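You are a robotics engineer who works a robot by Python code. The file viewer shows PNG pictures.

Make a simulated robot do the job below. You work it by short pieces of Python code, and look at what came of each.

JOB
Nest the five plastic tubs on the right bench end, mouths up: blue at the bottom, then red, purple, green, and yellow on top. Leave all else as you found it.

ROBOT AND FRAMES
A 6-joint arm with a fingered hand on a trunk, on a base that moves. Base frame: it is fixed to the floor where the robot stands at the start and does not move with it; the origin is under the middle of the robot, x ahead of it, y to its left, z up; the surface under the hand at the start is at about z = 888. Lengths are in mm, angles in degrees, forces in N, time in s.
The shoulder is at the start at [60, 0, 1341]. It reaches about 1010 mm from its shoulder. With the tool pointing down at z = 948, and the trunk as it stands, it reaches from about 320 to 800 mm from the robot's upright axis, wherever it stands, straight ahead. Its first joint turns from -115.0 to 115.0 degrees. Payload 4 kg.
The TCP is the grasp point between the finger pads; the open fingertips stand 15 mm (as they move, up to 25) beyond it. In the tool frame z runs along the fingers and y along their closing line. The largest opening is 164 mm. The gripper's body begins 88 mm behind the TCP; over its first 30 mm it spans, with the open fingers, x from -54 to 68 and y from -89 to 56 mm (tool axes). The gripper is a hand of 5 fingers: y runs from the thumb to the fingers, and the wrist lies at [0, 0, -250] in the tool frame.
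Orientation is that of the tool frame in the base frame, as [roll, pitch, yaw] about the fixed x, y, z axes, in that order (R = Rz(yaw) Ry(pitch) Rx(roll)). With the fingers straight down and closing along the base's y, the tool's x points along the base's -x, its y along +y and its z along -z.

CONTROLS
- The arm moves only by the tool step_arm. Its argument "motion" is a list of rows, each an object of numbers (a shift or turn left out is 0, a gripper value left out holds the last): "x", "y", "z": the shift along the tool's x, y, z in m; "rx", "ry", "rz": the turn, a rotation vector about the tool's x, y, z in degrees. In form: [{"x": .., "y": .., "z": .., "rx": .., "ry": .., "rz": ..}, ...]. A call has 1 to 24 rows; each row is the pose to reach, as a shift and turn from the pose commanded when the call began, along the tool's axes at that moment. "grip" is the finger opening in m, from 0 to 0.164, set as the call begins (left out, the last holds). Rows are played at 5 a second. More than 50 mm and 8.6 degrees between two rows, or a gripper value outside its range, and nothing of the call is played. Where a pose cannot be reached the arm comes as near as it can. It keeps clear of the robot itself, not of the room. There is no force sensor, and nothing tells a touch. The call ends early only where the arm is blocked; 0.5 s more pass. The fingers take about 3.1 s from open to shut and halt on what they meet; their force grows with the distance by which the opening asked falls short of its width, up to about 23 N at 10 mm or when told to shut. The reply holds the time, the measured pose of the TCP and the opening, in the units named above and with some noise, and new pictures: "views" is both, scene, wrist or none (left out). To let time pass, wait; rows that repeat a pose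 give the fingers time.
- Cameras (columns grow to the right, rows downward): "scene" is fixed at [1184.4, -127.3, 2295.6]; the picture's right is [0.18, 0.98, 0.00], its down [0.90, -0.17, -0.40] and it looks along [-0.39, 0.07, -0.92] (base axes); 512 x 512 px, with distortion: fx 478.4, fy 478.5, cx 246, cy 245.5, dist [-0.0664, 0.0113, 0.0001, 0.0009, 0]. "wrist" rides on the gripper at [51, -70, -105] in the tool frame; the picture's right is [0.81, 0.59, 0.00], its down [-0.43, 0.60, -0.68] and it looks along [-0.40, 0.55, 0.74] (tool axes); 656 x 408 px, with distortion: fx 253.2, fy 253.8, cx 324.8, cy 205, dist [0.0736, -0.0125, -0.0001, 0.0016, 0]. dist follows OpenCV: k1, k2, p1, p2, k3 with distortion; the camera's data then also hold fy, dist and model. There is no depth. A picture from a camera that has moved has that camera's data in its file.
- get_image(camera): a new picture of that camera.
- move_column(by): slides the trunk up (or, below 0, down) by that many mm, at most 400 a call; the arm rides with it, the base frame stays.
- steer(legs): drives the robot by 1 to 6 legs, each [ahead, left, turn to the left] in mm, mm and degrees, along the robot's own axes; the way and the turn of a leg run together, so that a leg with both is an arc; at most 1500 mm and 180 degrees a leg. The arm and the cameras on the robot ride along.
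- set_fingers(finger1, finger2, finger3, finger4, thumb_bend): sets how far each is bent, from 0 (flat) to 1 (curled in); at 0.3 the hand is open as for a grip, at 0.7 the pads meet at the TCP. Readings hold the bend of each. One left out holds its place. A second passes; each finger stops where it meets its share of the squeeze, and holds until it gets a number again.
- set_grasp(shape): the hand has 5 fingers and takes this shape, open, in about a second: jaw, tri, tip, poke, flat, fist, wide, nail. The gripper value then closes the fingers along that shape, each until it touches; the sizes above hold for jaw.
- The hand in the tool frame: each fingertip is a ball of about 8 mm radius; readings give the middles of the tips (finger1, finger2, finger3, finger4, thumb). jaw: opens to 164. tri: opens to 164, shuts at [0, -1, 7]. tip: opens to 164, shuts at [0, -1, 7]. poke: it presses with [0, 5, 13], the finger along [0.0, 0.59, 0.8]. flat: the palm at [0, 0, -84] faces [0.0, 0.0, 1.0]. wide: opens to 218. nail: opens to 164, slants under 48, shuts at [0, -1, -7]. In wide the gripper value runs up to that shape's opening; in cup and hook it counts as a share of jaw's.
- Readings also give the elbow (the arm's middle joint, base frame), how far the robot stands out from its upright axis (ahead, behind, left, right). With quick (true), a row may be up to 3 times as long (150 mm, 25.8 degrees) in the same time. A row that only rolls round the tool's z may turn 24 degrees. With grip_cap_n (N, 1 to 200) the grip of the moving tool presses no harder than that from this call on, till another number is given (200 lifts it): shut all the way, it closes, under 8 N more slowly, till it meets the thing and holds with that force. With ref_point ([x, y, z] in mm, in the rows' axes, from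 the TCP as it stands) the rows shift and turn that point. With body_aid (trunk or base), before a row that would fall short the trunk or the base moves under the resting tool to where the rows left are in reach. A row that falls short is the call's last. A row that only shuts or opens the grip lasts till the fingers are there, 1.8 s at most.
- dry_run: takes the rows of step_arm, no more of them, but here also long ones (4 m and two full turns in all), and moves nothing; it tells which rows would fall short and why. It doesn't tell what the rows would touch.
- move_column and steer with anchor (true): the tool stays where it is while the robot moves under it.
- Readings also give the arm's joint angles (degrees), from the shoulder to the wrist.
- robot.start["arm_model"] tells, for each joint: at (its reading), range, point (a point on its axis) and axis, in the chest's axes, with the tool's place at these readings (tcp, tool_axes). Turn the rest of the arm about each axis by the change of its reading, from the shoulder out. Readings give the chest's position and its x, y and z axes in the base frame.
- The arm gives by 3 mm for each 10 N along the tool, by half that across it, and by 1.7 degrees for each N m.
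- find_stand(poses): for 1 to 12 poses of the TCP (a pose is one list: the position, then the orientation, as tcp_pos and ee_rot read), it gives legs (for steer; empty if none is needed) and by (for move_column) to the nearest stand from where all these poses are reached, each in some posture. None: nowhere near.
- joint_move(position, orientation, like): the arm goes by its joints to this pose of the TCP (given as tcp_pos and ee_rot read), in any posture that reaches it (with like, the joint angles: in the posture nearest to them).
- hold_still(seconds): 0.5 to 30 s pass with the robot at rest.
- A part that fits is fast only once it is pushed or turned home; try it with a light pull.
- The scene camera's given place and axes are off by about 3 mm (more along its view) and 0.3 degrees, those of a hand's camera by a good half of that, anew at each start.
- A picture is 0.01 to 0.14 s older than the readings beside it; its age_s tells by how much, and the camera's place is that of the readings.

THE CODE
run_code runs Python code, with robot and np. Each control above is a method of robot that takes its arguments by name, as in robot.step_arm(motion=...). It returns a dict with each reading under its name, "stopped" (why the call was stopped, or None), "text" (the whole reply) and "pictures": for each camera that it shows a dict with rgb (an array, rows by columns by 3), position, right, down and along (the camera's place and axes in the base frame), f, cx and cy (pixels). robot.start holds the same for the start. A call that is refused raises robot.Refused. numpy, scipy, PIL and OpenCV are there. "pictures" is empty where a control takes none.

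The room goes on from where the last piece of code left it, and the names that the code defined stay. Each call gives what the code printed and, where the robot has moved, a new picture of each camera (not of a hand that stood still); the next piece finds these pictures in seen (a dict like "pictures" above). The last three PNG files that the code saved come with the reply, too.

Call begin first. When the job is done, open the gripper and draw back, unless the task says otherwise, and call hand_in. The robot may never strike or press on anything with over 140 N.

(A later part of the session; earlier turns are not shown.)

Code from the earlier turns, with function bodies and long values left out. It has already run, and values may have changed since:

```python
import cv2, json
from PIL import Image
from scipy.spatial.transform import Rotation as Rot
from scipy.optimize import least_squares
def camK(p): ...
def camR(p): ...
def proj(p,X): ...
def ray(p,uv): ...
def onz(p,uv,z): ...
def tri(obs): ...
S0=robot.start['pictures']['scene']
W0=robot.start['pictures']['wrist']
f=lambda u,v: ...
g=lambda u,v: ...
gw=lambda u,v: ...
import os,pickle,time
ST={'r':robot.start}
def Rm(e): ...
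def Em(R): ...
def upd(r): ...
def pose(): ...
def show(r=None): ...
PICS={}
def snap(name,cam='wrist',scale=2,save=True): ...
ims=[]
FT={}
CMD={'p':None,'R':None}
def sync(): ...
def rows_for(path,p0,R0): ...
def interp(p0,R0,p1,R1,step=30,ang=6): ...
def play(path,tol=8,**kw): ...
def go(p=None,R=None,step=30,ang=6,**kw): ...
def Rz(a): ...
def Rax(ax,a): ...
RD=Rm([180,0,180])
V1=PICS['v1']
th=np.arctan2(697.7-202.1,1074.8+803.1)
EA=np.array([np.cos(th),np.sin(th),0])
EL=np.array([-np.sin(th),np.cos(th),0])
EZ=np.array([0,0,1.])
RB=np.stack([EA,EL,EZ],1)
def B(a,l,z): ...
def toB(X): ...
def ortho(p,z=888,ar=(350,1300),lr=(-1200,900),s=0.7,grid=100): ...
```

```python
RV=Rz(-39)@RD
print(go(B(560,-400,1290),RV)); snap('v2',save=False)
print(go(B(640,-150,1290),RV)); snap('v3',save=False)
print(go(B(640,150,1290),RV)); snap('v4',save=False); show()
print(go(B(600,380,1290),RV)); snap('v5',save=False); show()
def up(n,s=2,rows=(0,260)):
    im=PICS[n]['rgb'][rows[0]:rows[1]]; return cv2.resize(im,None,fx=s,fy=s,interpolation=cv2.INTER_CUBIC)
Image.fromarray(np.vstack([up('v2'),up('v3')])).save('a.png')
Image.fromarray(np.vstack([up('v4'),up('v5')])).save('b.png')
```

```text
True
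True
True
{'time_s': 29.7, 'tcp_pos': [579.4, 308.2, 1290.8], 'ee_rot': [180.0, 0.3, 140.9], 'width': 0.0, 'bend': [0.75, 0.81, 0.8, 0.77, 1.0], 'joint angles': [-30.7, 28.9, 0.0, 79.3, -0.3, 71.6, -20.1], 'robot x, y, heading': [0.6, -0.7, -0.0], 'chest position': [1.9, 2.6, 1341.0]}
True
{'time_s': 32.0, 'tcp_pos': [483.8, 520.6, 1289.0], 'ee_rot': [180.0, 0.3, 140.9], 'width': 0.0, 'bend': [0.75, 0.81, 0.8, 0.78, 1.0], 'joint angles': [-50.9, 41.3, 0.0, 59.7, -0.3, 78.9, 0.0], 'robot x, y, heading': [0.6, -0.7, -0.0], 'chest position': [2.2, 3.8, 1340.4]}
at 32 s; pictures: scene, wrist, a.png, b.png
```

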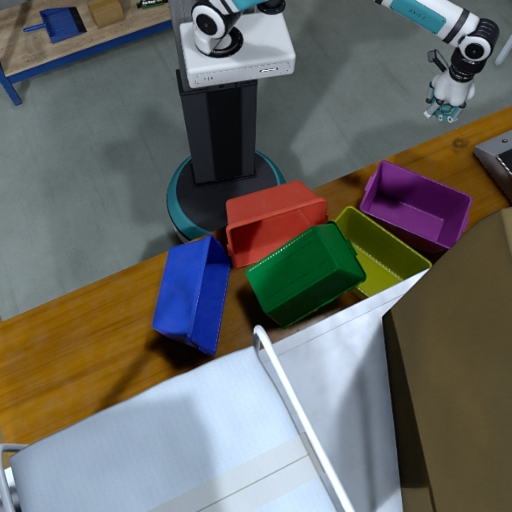

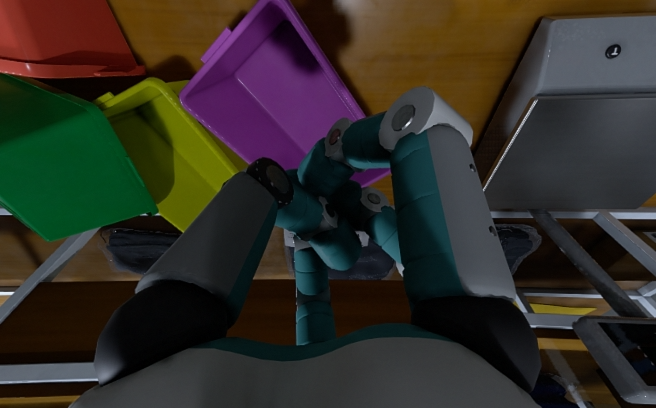

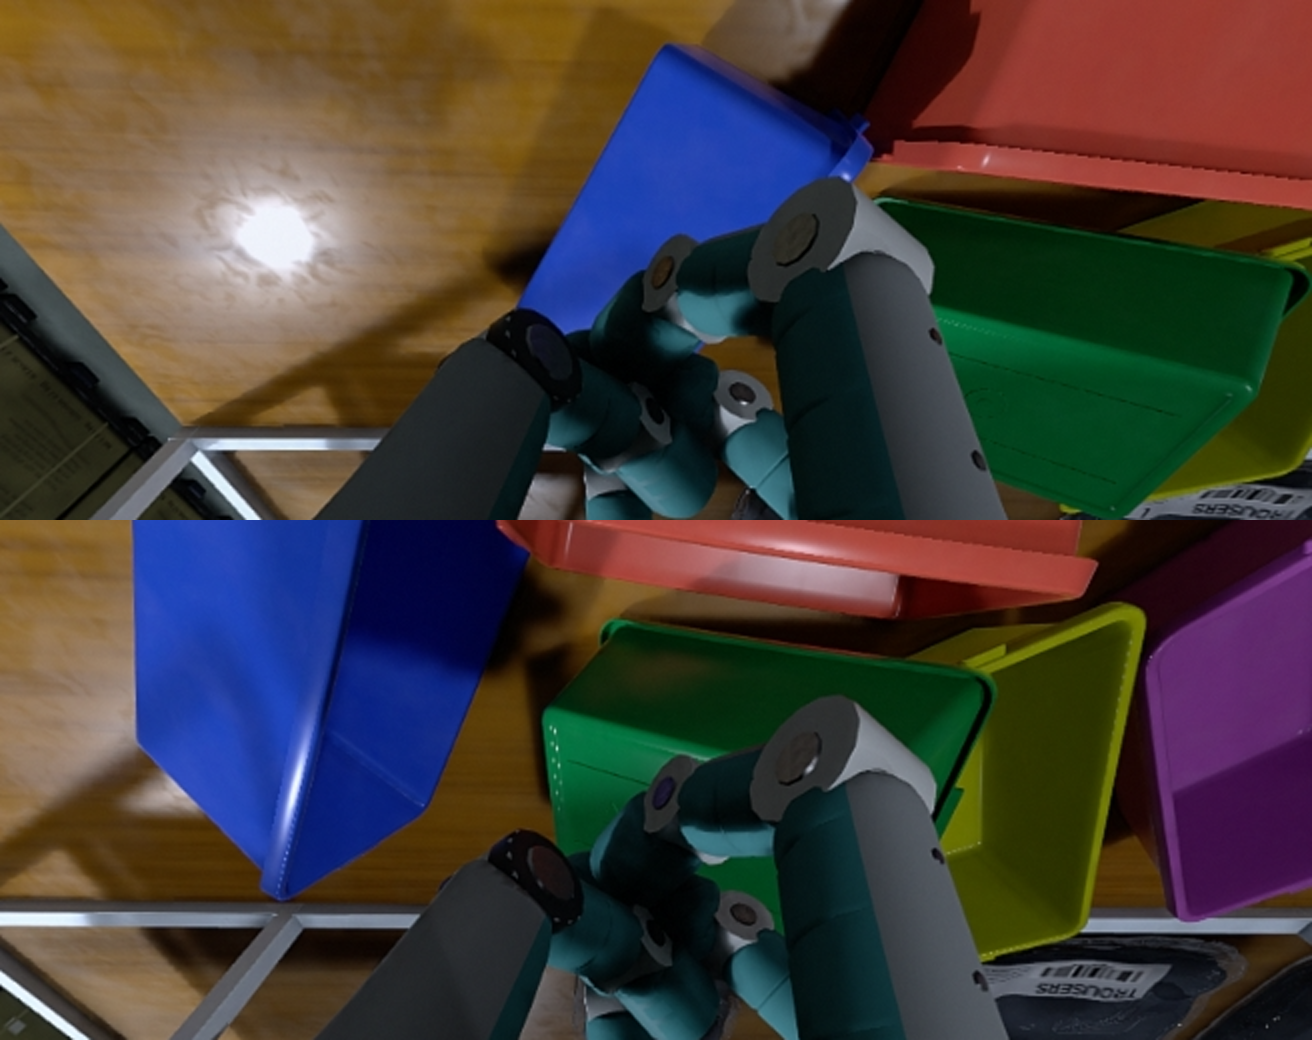

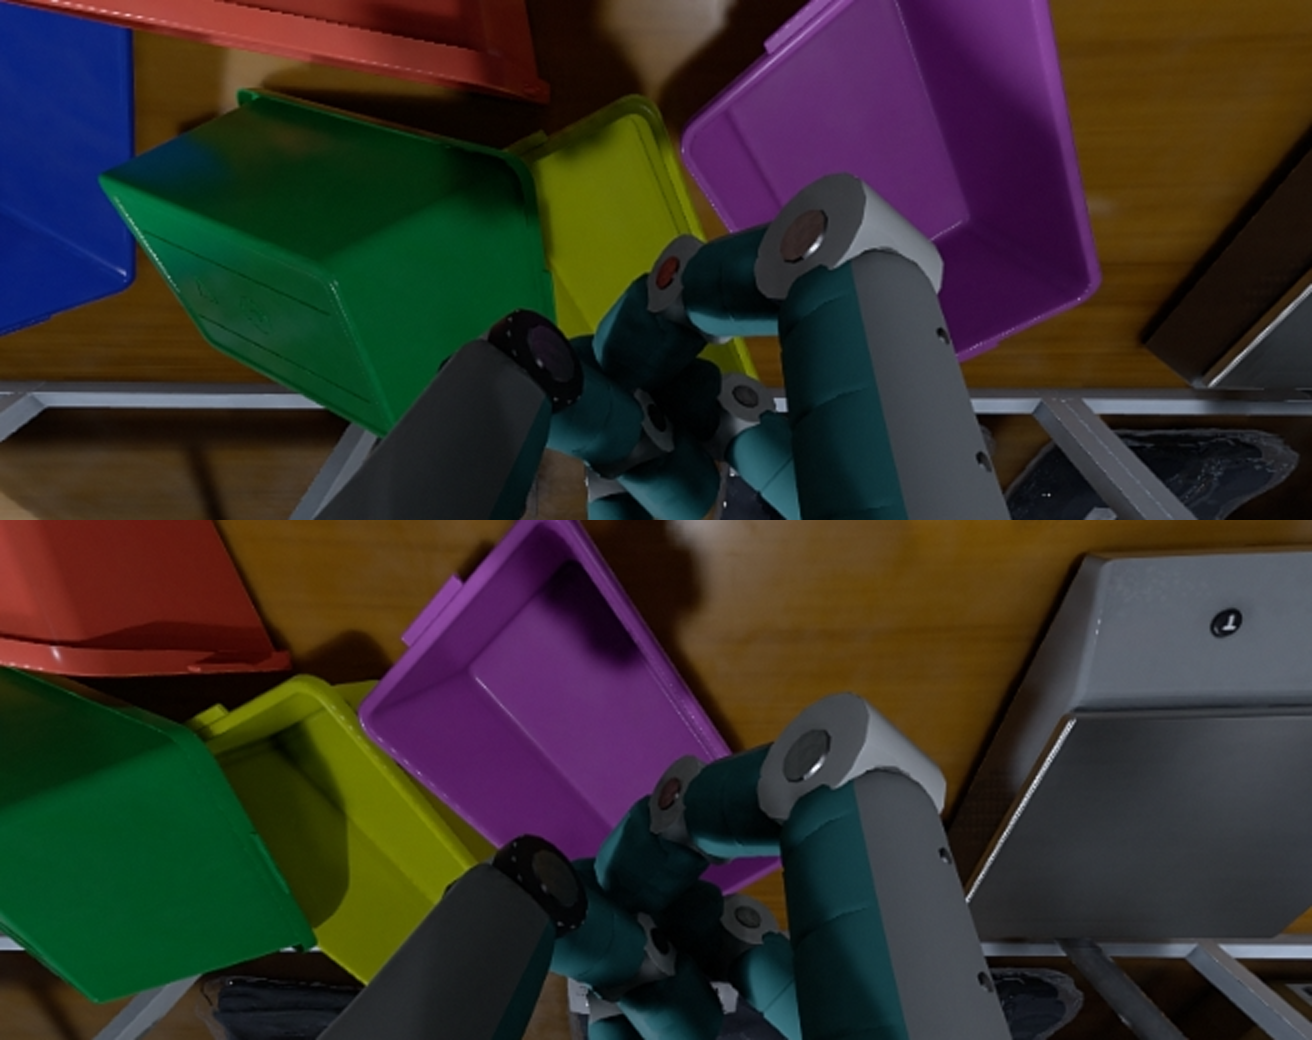

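```python
def gw2(u,v): return ((u+.5)/2-.5,(v%520+.5)/2-.5)
P=PICS
pts={
'purple r1':[(S0,g(917,272)),(P['v4'],gw2(683,150)),(P['v5'],gw2(360,715)),(P['v3'],gw2(1149,657))],
'purple r2':[(S0,g(1370,230)),(P['v4'],gw2(1098,285))],
'purple in1':[(P['v5'],gw2(470,668))],
'green b1':[(S0,g(465,525)),(P['v3'],gw2(545,712)),(P['v4'],gw2(100,180))],
'green b2':[(S0,g(735,347)),(P['v2'],gw2(1255,388)),(P['v4'],gw2(330,278))],
'green b3':[(S0,g(828,515)),(P['v2'],gw2(1120,515)),(P['v4'],gw2(385,435)),(P['v5'],gw2(97,1002))],
'green b4':[(S0,g(547,692)),(P['v4'],gw2(208,342))],
'green r1':[(P['v3'],gw2(607,622)),(P['v4'],gw2(240,92)),(P['v2'],gw2(880,200))],
'green r2':[(S0,g(815,325)),(P['v3'],gw2(992,680)),(P['v2'],gw2(1305,270))],
'green r3':[(S0,g(942,555)),(P['v5'],gw2(314,945))],
'blue b1':[(S0,g(158,437)),(P['v2'],gw2(667,45)),(W0,gw(648,262))],
'blue b2':[(S0,g(91,750)),(P['v3'],gw2(138,740))],
'blue r2':[(S0,g(247,803)),(P['v3'],gw2(283,897))],
'blue r3':[(S0,g(335,862)),(P['v3'],gw2(428,808)),(P['v4'],gw2(132,285))],
'yel r1':[(S0,g(875,264)),(P['v3'],gw2(1138,606)),(P['v4'],gw2(645,97)),(P['v5'],gw2(305,676))],
'yel r2':[(S0,g(1210,498)),(P['v3'],gw2(1082,935))],
}
X={}
for k,o in pts.items():
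    if len(o)>1:
        x,e=tri(o);X[k]=x;print(k,toB(x),e)
d=lambda a,b:round(np.linalg.norm(X[a]-X[b]))
print(d('purple r1','purple r2'),d('green b1','green b2'),d('green b2','green b3'),d('green b1','green b4'),d('green r1','green r2'),d('green r2','green r3'),d('blue b1','blue b2'),d('blue r2','blue r3'),d('yel r1','yel r2'))
```

```text
purple r1 [ 656.6  169.7 1021.5] [2.1, 3.99, 2.16, 5.55]
purple r2 [ 767.4  507.6 1016.6] [0.92, 2.29]
green b1 [ 688.5 -224.8 1022. ] [0.27, 0.51, 1.36]
green b2 [ 691.2  -25.  1138.7] [0.67, 1.39, 2.84]
green b3 [ 818.7  -30.9 1141.4] [1.3, 2.06, 6.25, 4.32]
green b4 [ 820.7 -227.8 1024.9] [0.77, 1.64]
green r1 [ 659.7 -185.4  903.4] [1.35, 1.1, 0.86]
green r2 [ 664.1   67.9 1038.7] [1.16, 2.22, 1.53]
green r3 [ 857.8   61.2 1045.9] [0.25, 0.42]
blue b1 [ 519.8 -392.3  987.8] [1.73, 11.68, 6.0]
blue b2 [ 721.9 -525.5 1011.9] [0.63, 1.81]
blue r2 [ 817.  -441.1 1073.5] [0.07, 0.15]
blue r3 [ 841.4 -399.1  889.8] [1.07, 1.94, 1.16]
yel r1 [ 631.4  144.9 1018.7] [0.59, 2.26, 0.88, 0.16]
yel r2 [ 899.9  265.3 1023.1] [0.74, 1.53]
356 231 128 132 287 194 243 190 294
at 32 s; pictures: none, as the robot has not moved
```

```python
DIM=dict(L=302.,W=202.,H=130.,Lb=245.,Wb=140.,lip=12.,rw=8.,rc=16.,rb=10.)
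def rrect(L,W,r,z,n=5):
    o=[]
    for k,(sx,sy) in enumerate(((1,1),(-1,1),(-1,-1),(1,-1))):
        for t in np.linspace(0,np.pi/2,n):
            a=t+k*np.pi/2;o.append([sx*(L/2-r)+r*np.cos(a),sy*(W/2-r)+r*np.sin(a),z])
    return np.array(o)
def rings(D):
    t=(D['H']-D['lip'])/D['H']
    Lt=D['L']-2*D['rw'];Wt=D['W']-2*D['rw']
    return [rrect(D['L'],D['W'],D['rc'],D['H']),rrect(D['L'],D['W'],D['rc'],D['H']-D['lip']),
            rrect(D['Lb']+(Lt-D['Lb'])*t,D['Wb']+(Wt-D['Wb'])*t,D['rb'],D['H']-D['lip']),rrect(D['Lb'],D['Wb'],D['rb'],1.)]
def dens(A,B_,n): return A[None]+(B_-A)[None]*np.linspace(0,1,n)[:,None]
def drawtub(im,p,T,s=1,off=(0,0),col=(255,255,255),D=None):
    D=D or DIM; R,t=T; rg=rings(D)
    def pl(Xs):
        Xw=Xs@R.T+t; c=(Xw-p['position'])@camR(p).T; ok=(c[:,2]>5)&(np.hypot(c[:,0],c[:,1])<1.8*c[:,2])
        uv=(proj(p,Xw)-off+.5)*s-.5
        for i in range(len(uv)-1):
            if ok[i] and ok[i+1]: cv2.line(im,tuple(np.round(uv[i]*16).astype(int).tolist()),tuple(np.round(uv[i+1]*16).astype(int).tolist()),col,1,cv2.LINE_AA,4)
    for k in (0,3):
        r=rg[k]; pl(np.vstack([dens(r[i],r[(i+1)%len(r)],6) for i in range(len(r))]))
    for i in (2,7,12,17): pl(dens(rg[2][i],rg[3][i],6))
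HUE=dict(blue=(228,22),red=(5,13),green=(140,28),yellow=(60,13),purple=(298,28))
def cmask(p,c):
    key='m_'+c
    if key not in p:
        hsv=cv2.cvtColor(p['rgb'].astype('f4')/255,cv2.COLOR_RGB2HSV)
        h0,w=HUE[c];dh=np.abs((hsv[...,0]-h0+180)%360-180)
        m=(dh<w)&(hsv[...,1]>(0.42 if c!='blue' else 0.5))&(hsv[...,2]>0.07)
        m=cv2.morphologyEx(m.astype('u1'),cv2.MORPH_OPEN,np.ones((2,2),'u1'),anchor=(0,0)) if False else m.astype('u1')
        p[key]=cv2.GaussianBlur(cv2.medianBlur(m*255,3).astype('f4')/255,(0,0),0.8)
    return p[key]
from scipy.ndimage import map_coordinates as mc
def sil(p,T,D):
    R,t=T;rg=rings(D);V=np.vstack(rg);n=len(rg[0]);Xw=V@R.T+t
    c=(Xw-p['position'])@camR(p).T
    if c[:,2].min()<5: return []
    xy=(c[:,:2]/c[:,2:]*1000).astype('f4');out=[];hs=[]
    for idx in (np.arange(2*n),np.arange(2*n,4*n)):
        h=idx[cv2.convexHull(xy[idx],returnPoints=False)[:,0]];hs.append(h)
    for k,h in enumerate(hs):
        oth=xy[hs[1-k]].reshape(-1,1,2);cen=xy[h].mean(0)
        for i,j in zip(h,np.roll(h,-1)):
            ln=np.linalg.norm(xy[i]-xy[j])*p['f']/1000; m=max(1,int(ln/5))
            if ln<0.7: continue
            for w in (np.arange(m)+.5)/m:
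                cc=c[i]*(1-w)+c[j]*w;q=cc[:2]/cc[2]*1000
                if np.hypot(*q)>1450: continue
                if cv2.pointPolygonTest(oth,(float(q[0]),float(q[1])),True)>-1.5: continue
                out.append((i,j,w))
    return out
def corr(p,c,T,D,rad):
    s=sil(p,T,D)
    if not s: return None
    R,t=T;V=np.vstack(rings(D));s=np.array(s);i=s[:,0].astype(int);j=s[:,1].astype(int);w=s[:,2:]
    Xm=V[i]*(1-w)+V[j]*w;dd=V[j]-V[i];dd/=np.linalg.norm(dd,axis=1,keepdims=True)
    uv=proj(p,Xm@R.T+t);tg=proj(p,(Xm+dd)@R.T+t)-uv;tg/=np.linalg.norm(tg,axis=1,keepdims=True)
    nr=np.c_[tg[:,1],-tg[:,0]]
    m=cmask(p,c);ss=np.arange(-rad,rad+.01,.25);Q=uv[:,None]+nr[:,None]*ss[None,:,None]
    val=mc(m,[Q[...,1],Q[...,0]],order=1,mode='nearest')
    gy,gx=np.gradient(m);keep=[];tgt=[]
    H_,W_=m.shape
    for k in range(len(uv)):
        x=np.where((val[k,:-1]>=.5)&(val[k,1:]<.5))[0]
        if not len(x): continue
        x=x[np.argmin(np.abs(ss[x]))];sv=ss[x]+.25*(val[k,x]-.5)/(val[k,x]-val[k,x+1]);q=uv[k]+nr[k]*sv
        if not(2<q[0]<W_-3 and 2<q[1]<H_-3): continue
        gg=-np.array([gx[int(q[1]+.5),int(q[0]+.5)],gy[int(q[1]+.5),int(q[0]+.5)]]);gn=np.linalg.norm(gg)
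        if gn<.15 or gg@nr[k]/gn<.88: continue
        keep.append(k);tgt.append(q)
    if not keep: return None
    return dict(i=i[keep],j=j[keep],w=w[keep],n=nr[keep],q=np.array(tgt))
def kabsch(A,Bb):
    A=np.array(A,float);Bb=np.array(Bb,float);a=A.mean(0);b=Bb.mean(0)
    R=Rot.align_vectors(Bb-b,A-a)[0].as_matrix();return R,b-R@a
def upright(a,l,yaw,z=888): return RB@Rz(yaw),B(a,l,z)
TB={}
bx,by,rx,ry=118,66,146,96
TB['green']=kabsch([[-bx,by,0],[bx,by,0],[bx,-by,0],[-bx,-by,0],[-rx,ry,124],[rx,ry,124],[rx,-ry,124]],[X['green '+k] for k in('b1','b2','b3','b4','r1','r2','r3')])
Tg2=kabsch([[-bx,-by,0],[bx,-by,0],[bx,by,0],[-bx,by,0],[-rx,-ry,124],[rx,-ry,124],[rx,ry,124]],[X['green '+k] for k in('b1','b2','b3','b4','r1','r2','r3')])
if Tg2[0][2,2]<TB['green'][0][2,2] and np.linalg.norm(Tg2[1]-X['green b1'])<np.linalg.norm(TB['green'][1]-X['green b1']): pass
print(toB(TB['green'][1]),TB['green'][0][:,2],toB(Tg2[1]),Tg2[0][:,2])
def onside(a,l,mouth_yaw,tilt=13.):
    # a,l: middle of the lower rim edge; mouth_yaw: bench-frame heading of the mouth
    zt=Rz(mouth_yaw)@np.array([np.cos(np.radians(tilt)),0,np.sin(np.radians(tilt))]);xt=Rz(mouth_yaw)@np.array([0,1,0.]);yt=np.cross(zt,xt)
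    R=RB@np.stack([xt,yt,zt],1);return R,B(a,l,888)-R@np.array([0,-DIM['W']/2,DIM['H']-DIM['lip']])
TB['blue']=onside(714,-322,56);TB['red']=onside(605,-85,8)
TB['purple']=upright(712,339,37);TB['yellow']=upright(805,117,24)
def overlay(n,T,s=2,box=None):
    p=PICS[n];im=p['rgb'];off=(0,0)
    if box: im=im[box[1]:box[3],box[0]:box[2]];off=box[:2]
    im=cv2.resize(im,None,fx=s,fy=s,interpolation=cv2.INTER_CUBIC)
    for c,t in T.items(): drawtub(im,p,t,s,off)
    return im
Image.fromarray(overlay('S0',TB,4,(130,140,490,380))).save('a.png')
Image.fromarray(np.vstack([overlay(n,TB,2,(0,0,656,260)) for n in('v2','v4')])).save('b.png')
```

```text
[ 787.9 -103.8 1015.2] [-0.7 -0.2  0.7] [ 754.6 -125.4 1081.2] [-0.1  0.5 -0.9]
at 32 s; pictures: a.png, b.png
```

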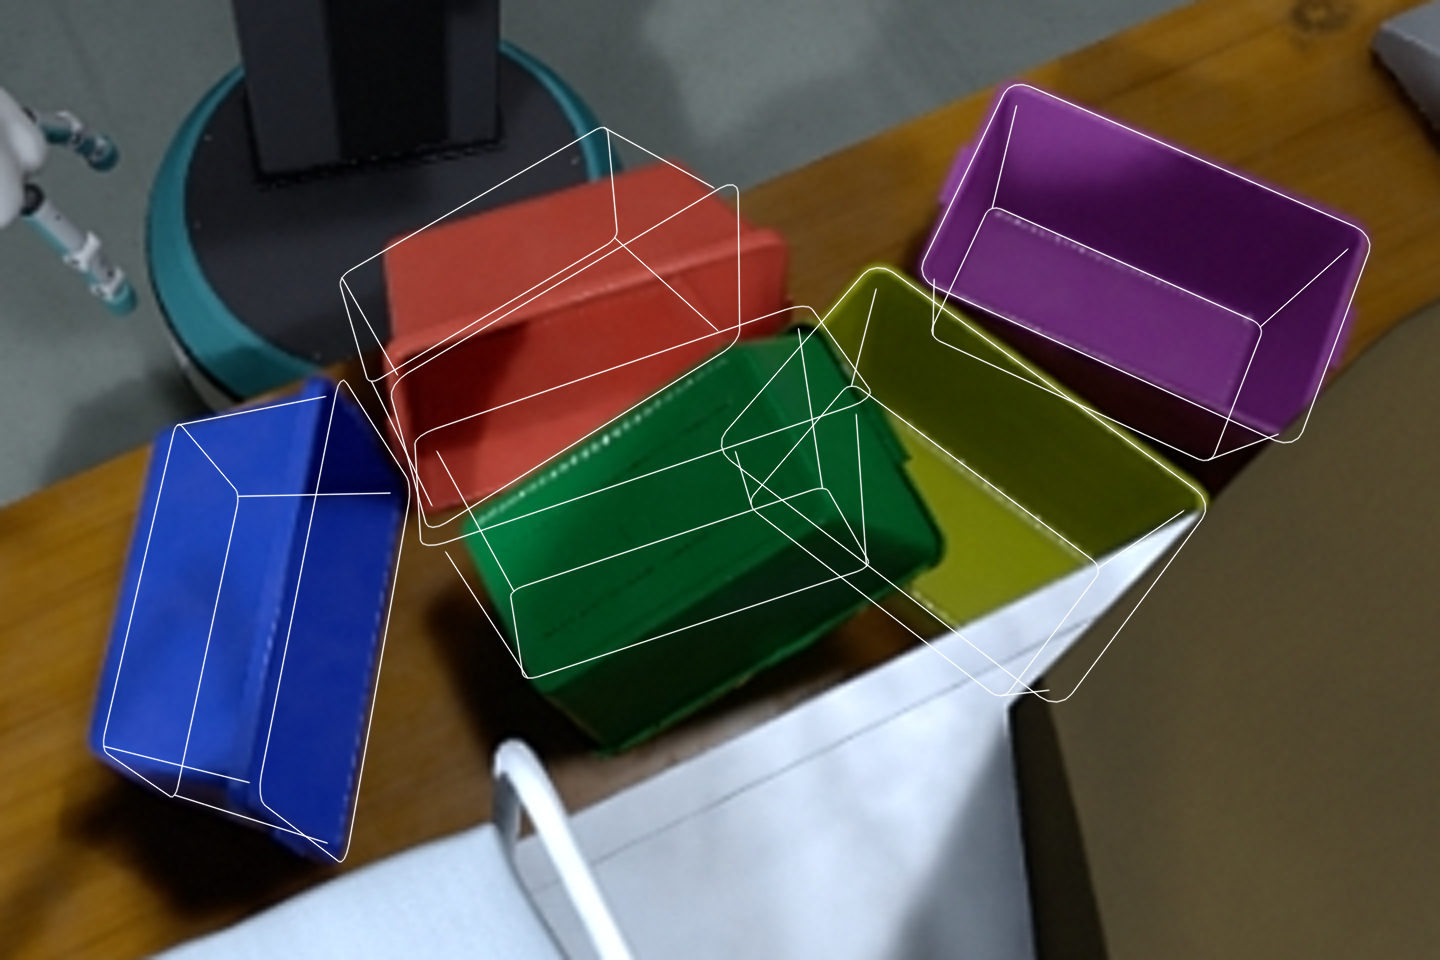

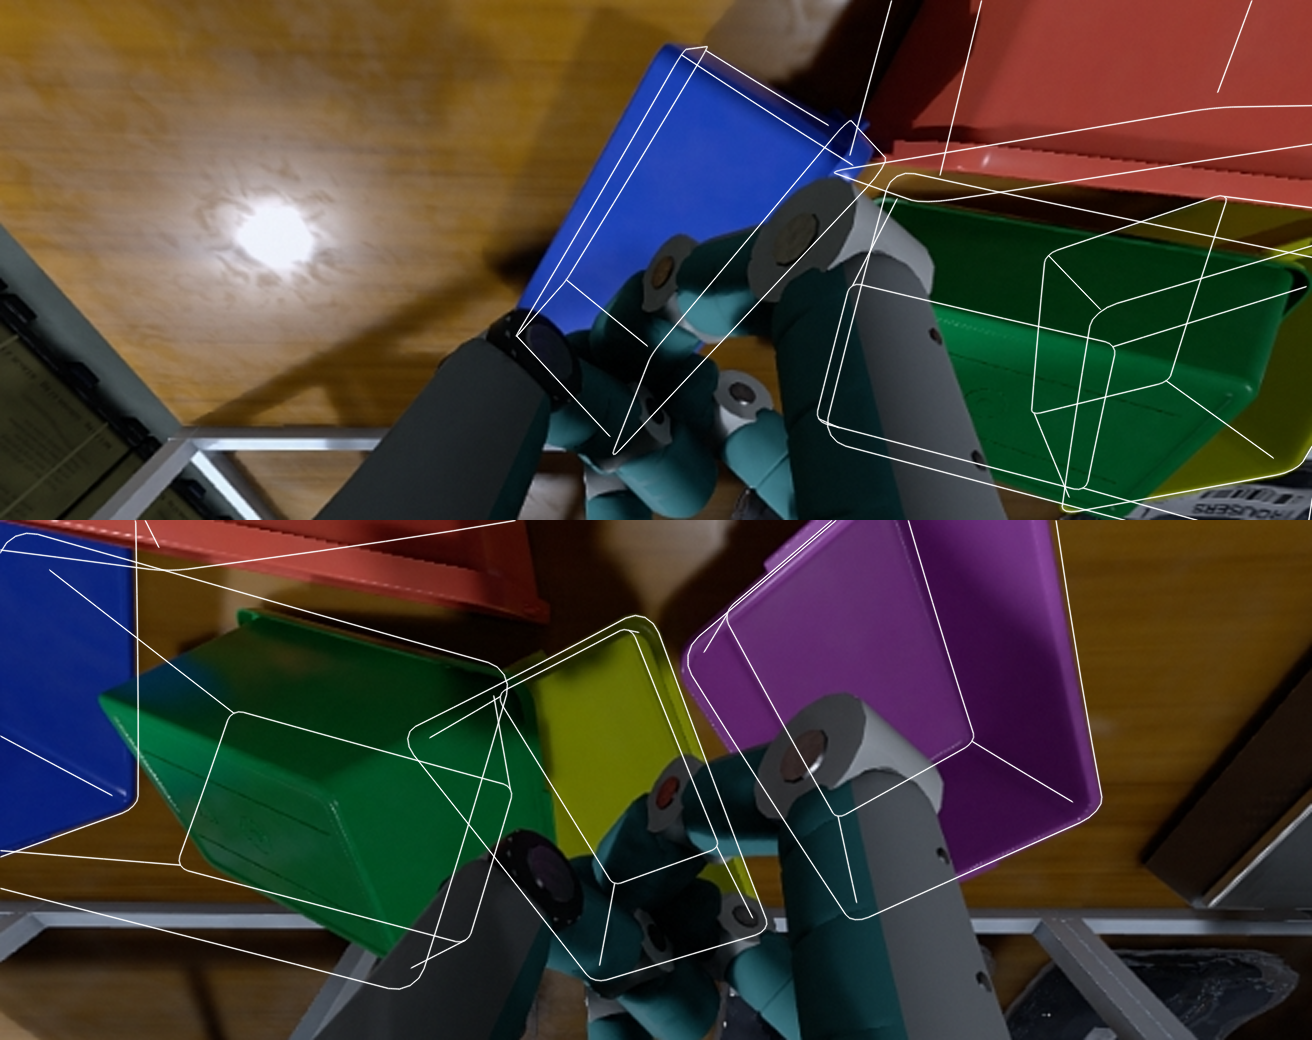

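```python
TB['green']=Tg2;TB['red']=onside(605,-80,-6)
CAL=dict(s=np.zeros(6),w=np.zeros(6))
def adj(p,cal=None):
    cal=cal or CAL
    x=cal['s'] if p['rgb'].shape[0]==512 else cal['w']
    R=camR(p);R2=Rot.from_rotvec(np.radians(x[:3])).as_matrix()@R
    q=dict(p);q['right'],q['down'],q['along']=R2;q['position']=p['position']+x[3:]@R
    return q
def pert(T,x): 
    R,t=T;c=t+R@np.array([0,0,70.]);dR=Rot.from_rotvec(np.radians(x[:3])).as_matrix()
    return dR@R,c+x[3:]+dR@(t-c)
DK=['L','W','H','Lb','Wb','lip','rw','rc','rb']
def fit(names,cols,mode,rads=(10,8,6,4,3,2.5,2),dims=False,cal=False,verbose=True,T=None):
    T=TB if T is None else T
    for it,rad in enumerate(rads):
        C=[]
        for n in names:
            for c in cols:
                cmask(PICS[n],c);p=adj(PICS[n]);k=corr(p,c,T[c],DIM,rad*(0.6 if p['rgb'].shape[0]==512 else 1))
                if k: C.append((n,c,k))
        ud=dims and it>=2;uc=cal and it>=2
        def unpack(x):
            Tn={c:pert(T[c],x[6*i:6*i+6]) for i,c in enumerate(cols)};o=6*len(cols);D=dict(DIM);cl=CAL
            if ud:
                for i,k in enumerate(DK): D[k]=DIM[k]+x[o+i]
                o+=len(DK)
            if uc: cl=dict(s=CAL['s']+x[o:o+6],w=CAL['w']+x[o+6:o+12])
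            return Tn,D,cl
        def res(x,raw=False):
            Tn,D,cl=unpack(x);V=np.vstack(rings(D));r=[];ps={n:adj(PICS[n],cl) for n in names}
            for n,c,k in C:
                Xm=V[k['i']]*(1-k['w'])+V[k['j']]*k['w'];R,t=Tn[c]
                r.append(((proj(ps[n],Xm@R.T+t)-k['q'])*k['n']).sum(1))
            if raw: return r
            for c in cols:
                R,t=Tn[c];Z=(V@R.T+t)[:,2];m=mode.get(c,'free')
                if m=='up': r.append(np.repeat([R[2,0]*150,R[2,1]*150,t[2]-888],20)*.3)
                if m=='side': r.append(np.repeat([R[2,0]*150,Z[:40].min()-888,Z[60:].min()-888],20)*.3)
                if m=='down': r.append(np.repeat([R[2,0]*150,R[2,1]*150,t[2]-888-D['H']],20)*.3)
                if m=='touch': r.append(np.repeat([Z.min()-888],20)*.3)
                if m=='level': r.append(np.repeat([R[2,0]*150,R[2,1]*150],20)*.3)
            r.append(x*0.03)
            if uc: r.append(np.r_[cl['s']/[.3,.3,.3,3,3,5],cl['w']/[.2,.2,.2,2,2,3]]*.9)
            return np.concatenate(r)
        s=least_squares(res,np.zeros(6*len(cols)+ud*len(DK)+uc*12),loss='soft_l1' if it<2 else 'cauchy',f_scale=max(.6,rad/4),max_nfev=15)
        rr=res(s.x,True);Tn,D,cl=unpack(s.x);T.update(Tn);DIM.update(D);CAL.update(cl)
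    if verbose:
        for c in cols: print(c,desc(T[c]),[(n,len(r),round(float(np.median(np.abs(r))),2)) for (n,c2,k),r in zip(C,rr) if c2==c])
def desc(T):
    R,t=T;Rb=RB.T@R
    return 'bottom %s z-axis %s x-axis %s yaw %.1f'%(toB(t),np.round(Rb[:,2],3).tolist(),np.round(Rb[:,0],3).tolist(),np.degrees(np.arctan2(Rb[1,0],Rb[0,0])))
t0=time.time()
NM=['S0','W0','t_fist','v1','v2','v3','v4','v5'];MODE=dict(blue='side',red='side',green='touch',purple='up',yellow='up')
fit(NM,list(TB),MODE,rads=(16,12,10,8,6,4,3,2.5,2),dims=True,cal=True)
print(DIM,{k:np.round(v,2).tolist() for k,v in CAL.items()},time.time()-t0)
def overlay(n,T=None,s=2,box=None):
    T=TB if T is None else T
    p=adj(PICS[n]);im=p['rgb'];off=(0,0)
    if box: im=im[box[1]:box[3],box[0]:box[2]];off=box[:2]
    im=cv2.resize(im,None,fx=s,fy=s,interpolation=cv2.INTER_CUBIC)
    for c,t in T.items(): drawtub(im,p,t,s,off)
    return im
Image.fromarray(overlay('S0',TB,4,(130,140,490,380))).save('a.png')
Image.fromarray(np.vstack([overlay(n,TB,2,(0,0,656,260)) for n in('v2','v3','v4')])).save('b.png')
```

```text
green bottom [ 758.1 -127.  1083.2] z-axis [0.033, 0.512, -0.858] x-axis [0.008, 0.859, 0.512] yaw 89.5 [('S0', 60, 0.37), ('W0', 11, 0.85), ('t_fist', 1, 0.52), ('v1', 3, 0.2), ('v2', 70, 0.32), ('v3', 58, 0.38), ('v4', 76, 0.58), ('v5', 57, 0.38)]
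blue bottom [ 632.6 -442.9  956. ] z-axis [0.544, 0.801, 0.249] x-axis [-0.829, 0.559, 0.01] yaw 146.0 [('S0', 63, 0.25), ('W0', 69, 0.28), ('t_fist', 43, 0.17), ('v1', 55, 0.51), ('v2', 41, 0.21), ('v3', 89, 0.27), ('v4', 30, 0.49)]
red bottom [490.1 -62.8 955.8] z-axis [0.959, -0.13, 0.25] x-axis [0.133, 0.991, 0.005] yaw 82.4 [('S0', 41, 0.46), ('W0', 25, 0.32), ('t_fist', 15, 0.96), ('v2', 46, 0.29), ('v3', 54, 0.25), ('v4', 48, 0.32), ('v5', 32, 0.84)]
purple bottom [712.5 338.6 887.8] z-axis [0.006, -0.003, 1.0] x-axis [0.789, 0.614, -0.003] yaw 37.9 [('S0', 36, 0.38), ('W0', 3, 0.27), ('t_fist', 11, 0.89), ('v3', 19, 0.69), ('v4', 62, 0.22), ('v5', 60, 0.34)]
yellow bottom [806.3 118.5 887.9] z-axis [-0.003, 0.004, 1.0] x-axis [0.916, 0.402, 0.001] yaw 23.7 [('S0', 23, 0.68), ('v2', 29, 0.53), ('v3', 61, 0.32), ('v4', 28, 0.59), ('v5', 19, 0.34)]
{'L': np.float64(304.0586209975405), 'W': np.float64(202.69100396863578), 'H': np.float64(134.78282702138077), 'Lb': np.float64(241.96035545492188), 'Wb': np.float64(136.73027781921297), 'lip': np.float64(12.173019159127092), 'rw': np.float64(5.833700722429684), 'rc': np.float64(17.616930097715795), 'rb': np.float64(11.672861030948908)} {'s': [0.1, -0.07, -0.1, 1.05, -0.27, -3.55], 'w': [-0.27, -0.04, -0.14, 1.65, 3.32, -1.96]} 40.607747077941895
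at 32 s; pictures: a.png, b.png
```

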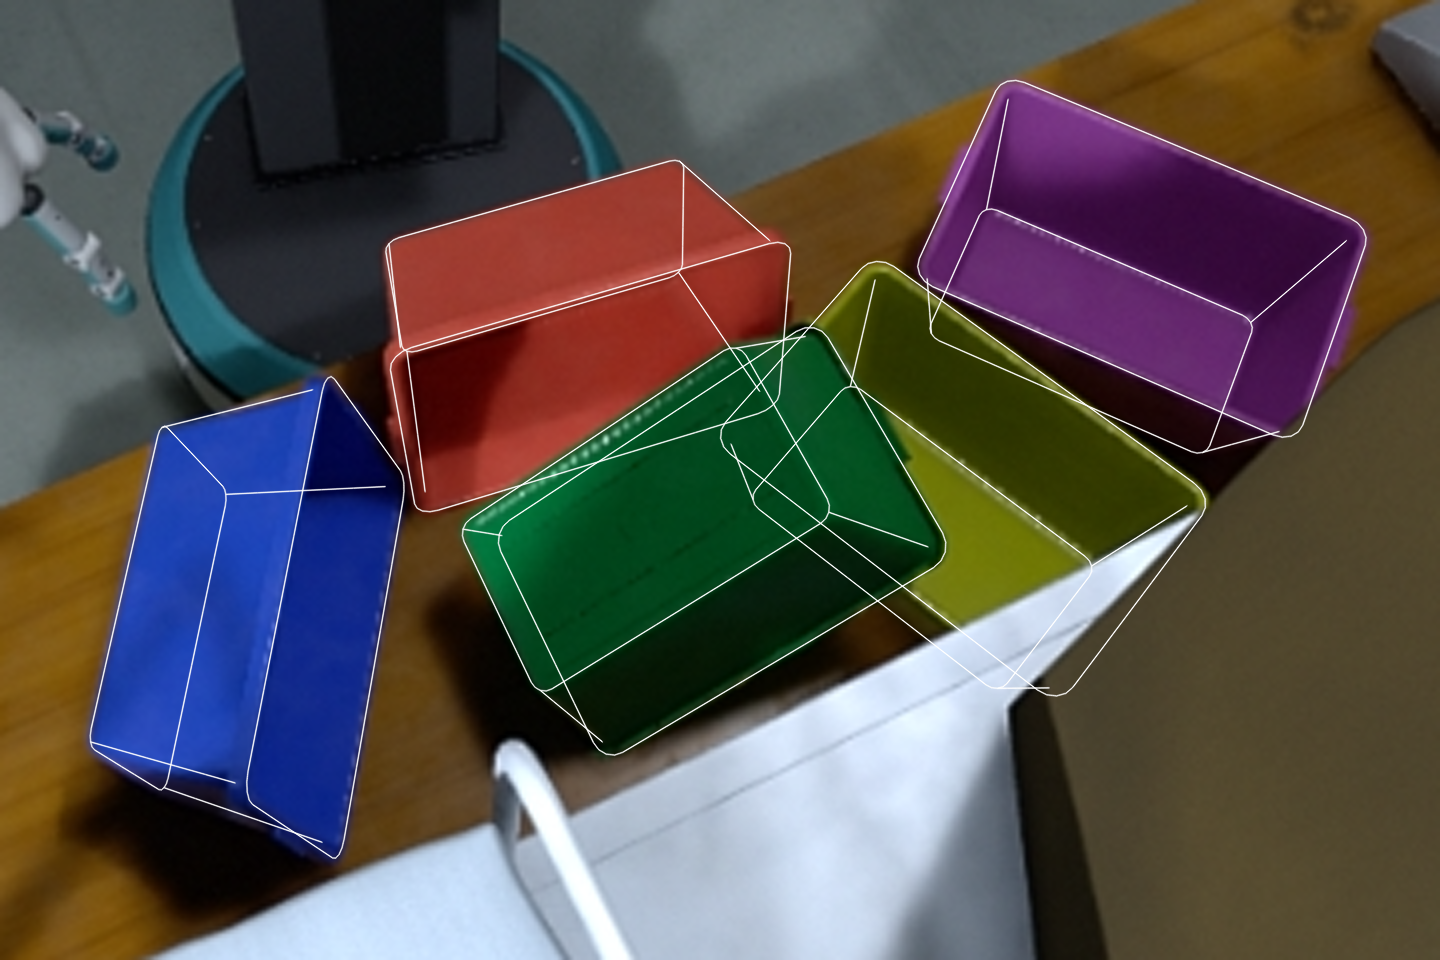

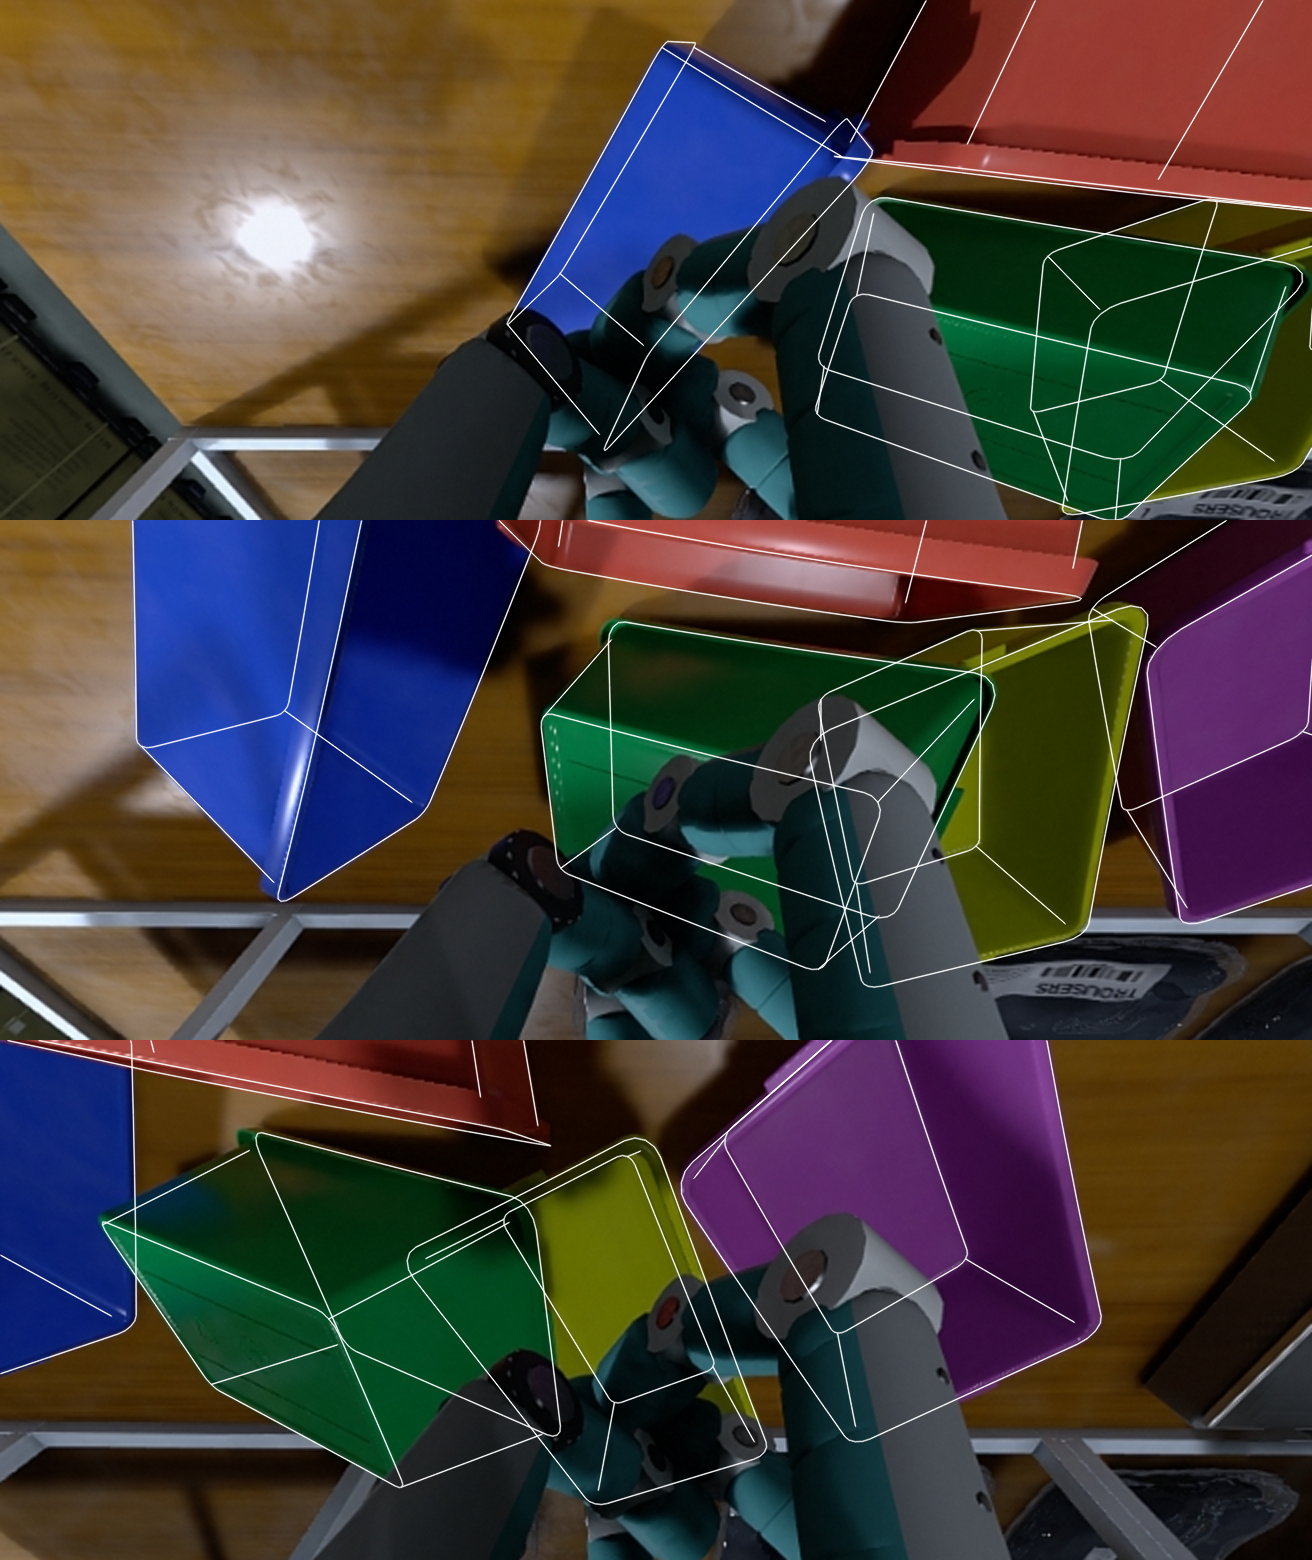

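```python
def toolcam(p):
    q=dict(p);q['position']=np.array([51,-70,-105.]);
    Rt=Rm(robot.start['ee_rot']);q['right'],q['down'],q['along']=camR(W0)@Rt;return q
TC=toolcam(W0)
er=np.array([np.cos(np.radians(-18)),np.sin(np.radians(-18)),0]);en=np.array([er[1],-er[0],0])
def f1(uv,off=9.5):
    d=ray(TC,uv)[0];t=(off-TC['position']@en)/(d@en);x=TC['position']+t*d;return np.array([x@er,x[2]])
print('b.3',f1(gw(970,182)),f1(gw(950,32)),'b.75',f1(gw(795,240)),f1(gw(660,272)),'b0',f1((544,65)))
print(go(B(520,-100,1290),RV))
upd(robot.set_grasp(shape='tri'));upd(robot.hold_still(seconds=1))
r=upd(robot.set_fingers(finger1=1.0));r=upd(robot.hold_still(seconds=2));print(r['bend'],r['fingertips']);snap('f1',save=False)
r=upd(robot.set_fingers(finger4=1.0));r=upd(robot.hold_still(seconds=2));print(r['bend'],r['fingertips']);snap('f2',save=False)
Image.fromarray(np.vstack([up('f1',2,(0,408)),up('f2',2,(0,408))])).save('a.png')
```

```text
b.3 [ 74.  -44.5] [ 85.3 -13. ] b.75 [ 54.2 -23. ] [17.7 22.7] b0 [ 82. -51.]
True
[0.78, 0.3, 0.3, 0.0, 0.31] [[-2.3, 1.3, -6.0], [53.3, 73.3, 6.2], [-51.9, 72.8, 7.1], [-111.8, -37.0, -11.1], [0.1, -89.8, 7.3]]
[1.0, 0.3, 0.3, 0.82, 0.32] [[-19.9, 7.4, -48.0], [53.3, 73.3, 6.2], [-51.9, 72.8, 7.1], [6.0, 2.3, -13.7], [0.1, -89.8, 7.3]]
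at 44 s; pictures: scene, wrist, a.png
```

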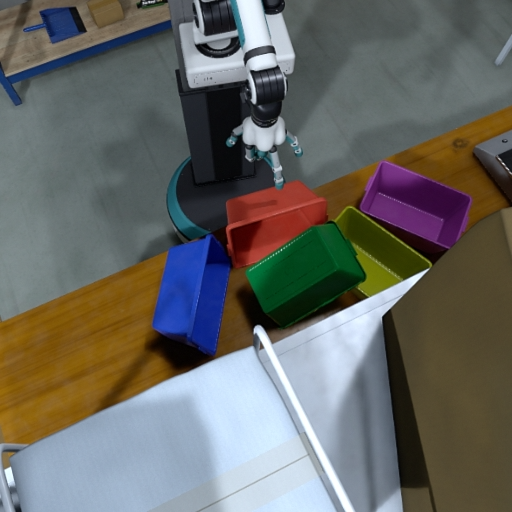

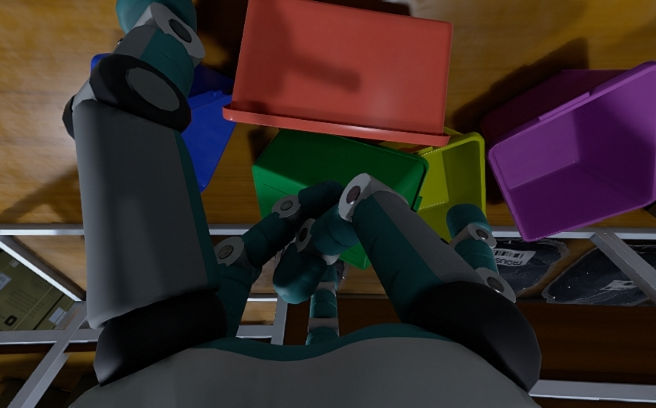

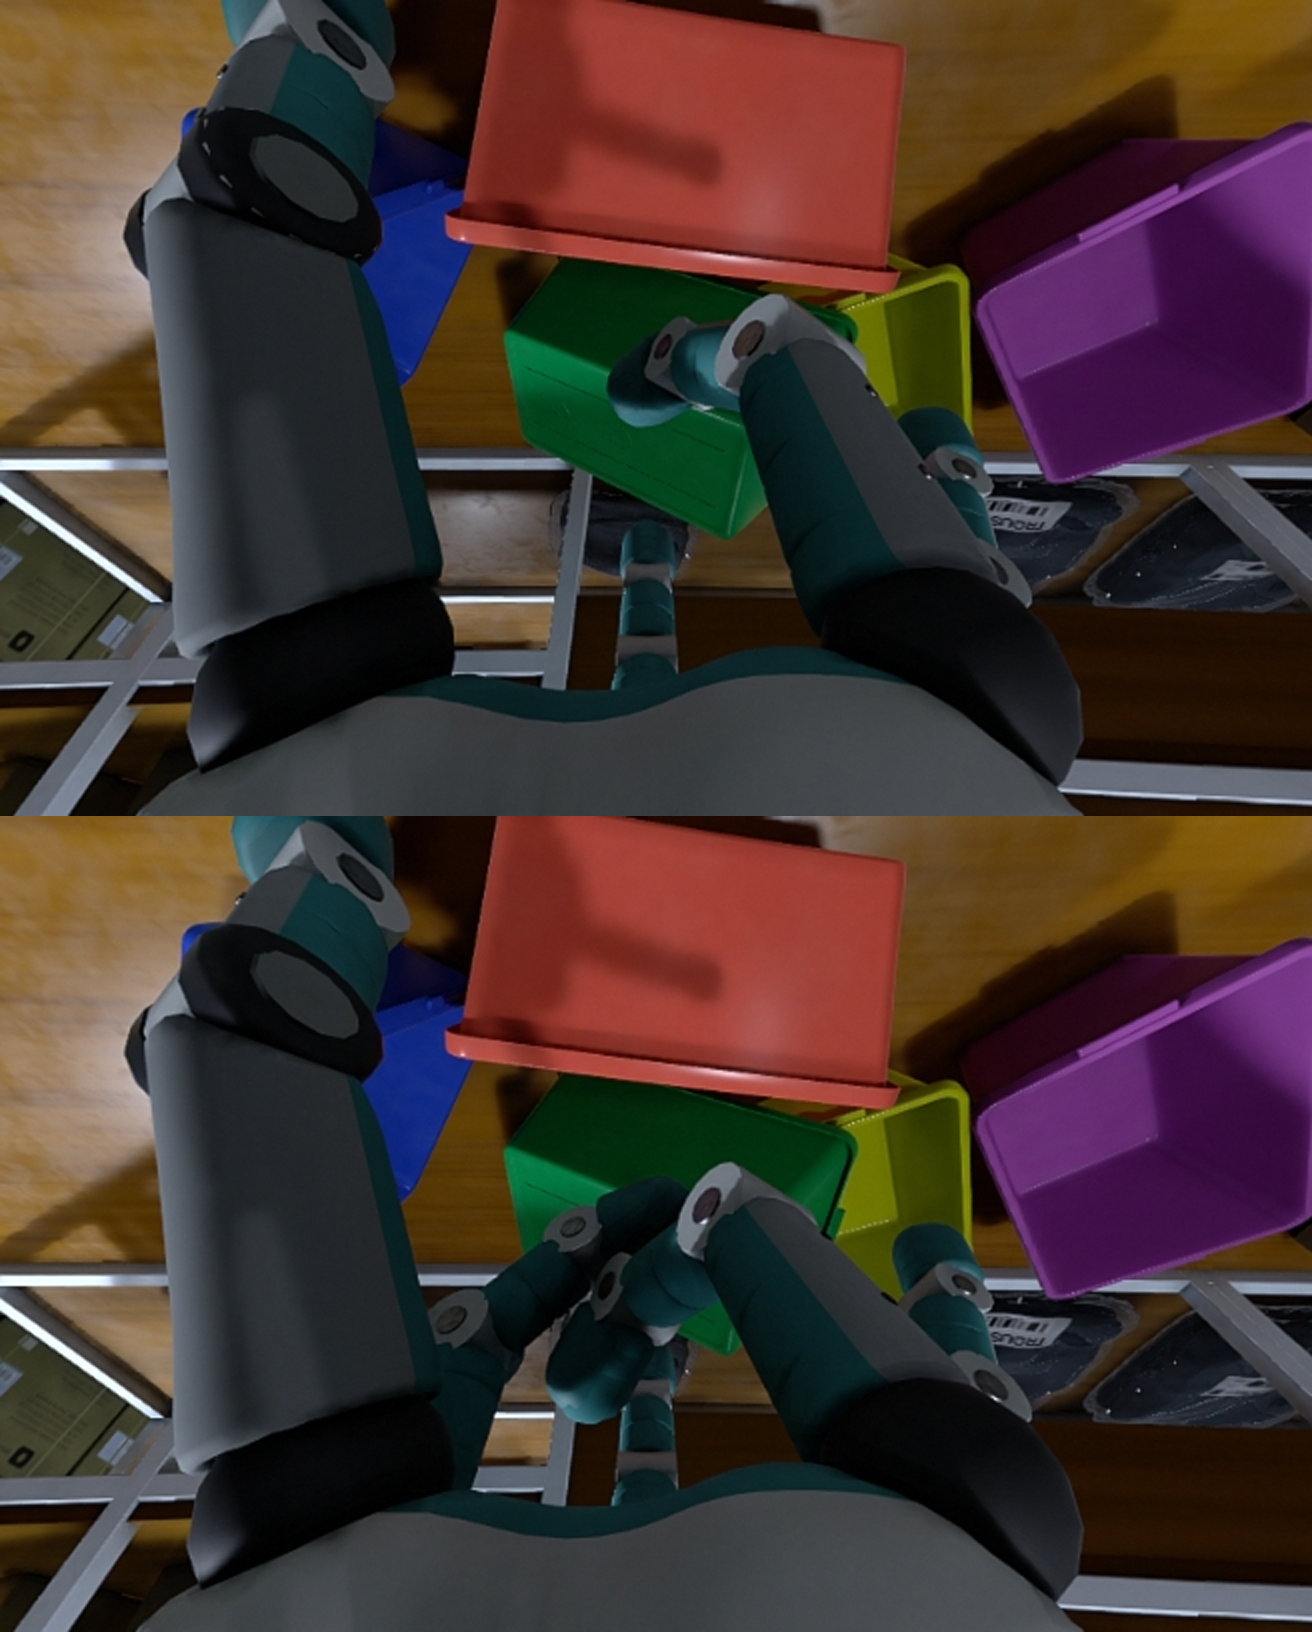

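```python
r=upd(robot.set_fingers(finger4=1.0));r=upd(robot.hold_still(seconds=1));print(r['bend'],r['fingertips']);snap('f3',save=False)
print(r['text'])
print('b1',f1(gw(708,1203-816)),f1(gw(606,1290-816)),'b.78',f1(gw(748,340)),f1(gw(662,345)))
Image.fromarray(up('f3',2,(0,408))).save('a.png')
```

```text
[1.0, 0.3, 0.3, 0.89, 0.32] [[-21.2, 6.0, -50.4], [53.3, 73.3, 6.2], [-51.9, 72.8, 7.1], [14.2, 4.9, -25.5], [0.1, -89.8, 7.3]]
time_s: 46.6
tcp_pos: [528.2, 38.2, 1289.8]
ee_rot: [179.9, 0.2, 141.0]
width: 99.8
shape: fingers
bend: [1.0, 0.3, 0.3, 0.89, 0.32]
fingertips: [[-21.2, 6.0, -50.4], [53.3, 73.3, 6.2], [-51.9, 72.8, 7.1], [14.2, 4.9, -25.5], [0.1, -89.8, 7.3]]
joint angles: [-4.6, 7.9, 0.0, 108.4, -0.2, 63.4, -46.3]
elbow: [147.4, 7.6, 1685.8]
trunk travel left (down, up): [-869.0, 121.0]
robot x, y, heading: [0.6, -0.7, -0.0]
stands out: [626.0, 308.0, 308.0, 308.0]
chest position: [1.2, -0.1, 1340.6]
chest axes: [[1.0, 0.0, -0.0011], [0.0, 1.0, -0.001], [0.0011, 0.001, 1.0]]
b1 [ 30.3 -37.8] [ -2.7 -34.9] b.78 [ 40.6 -35.8] [ 17.8 -11.2]
at 47 s; pictures: scene, wrist, a.png
```

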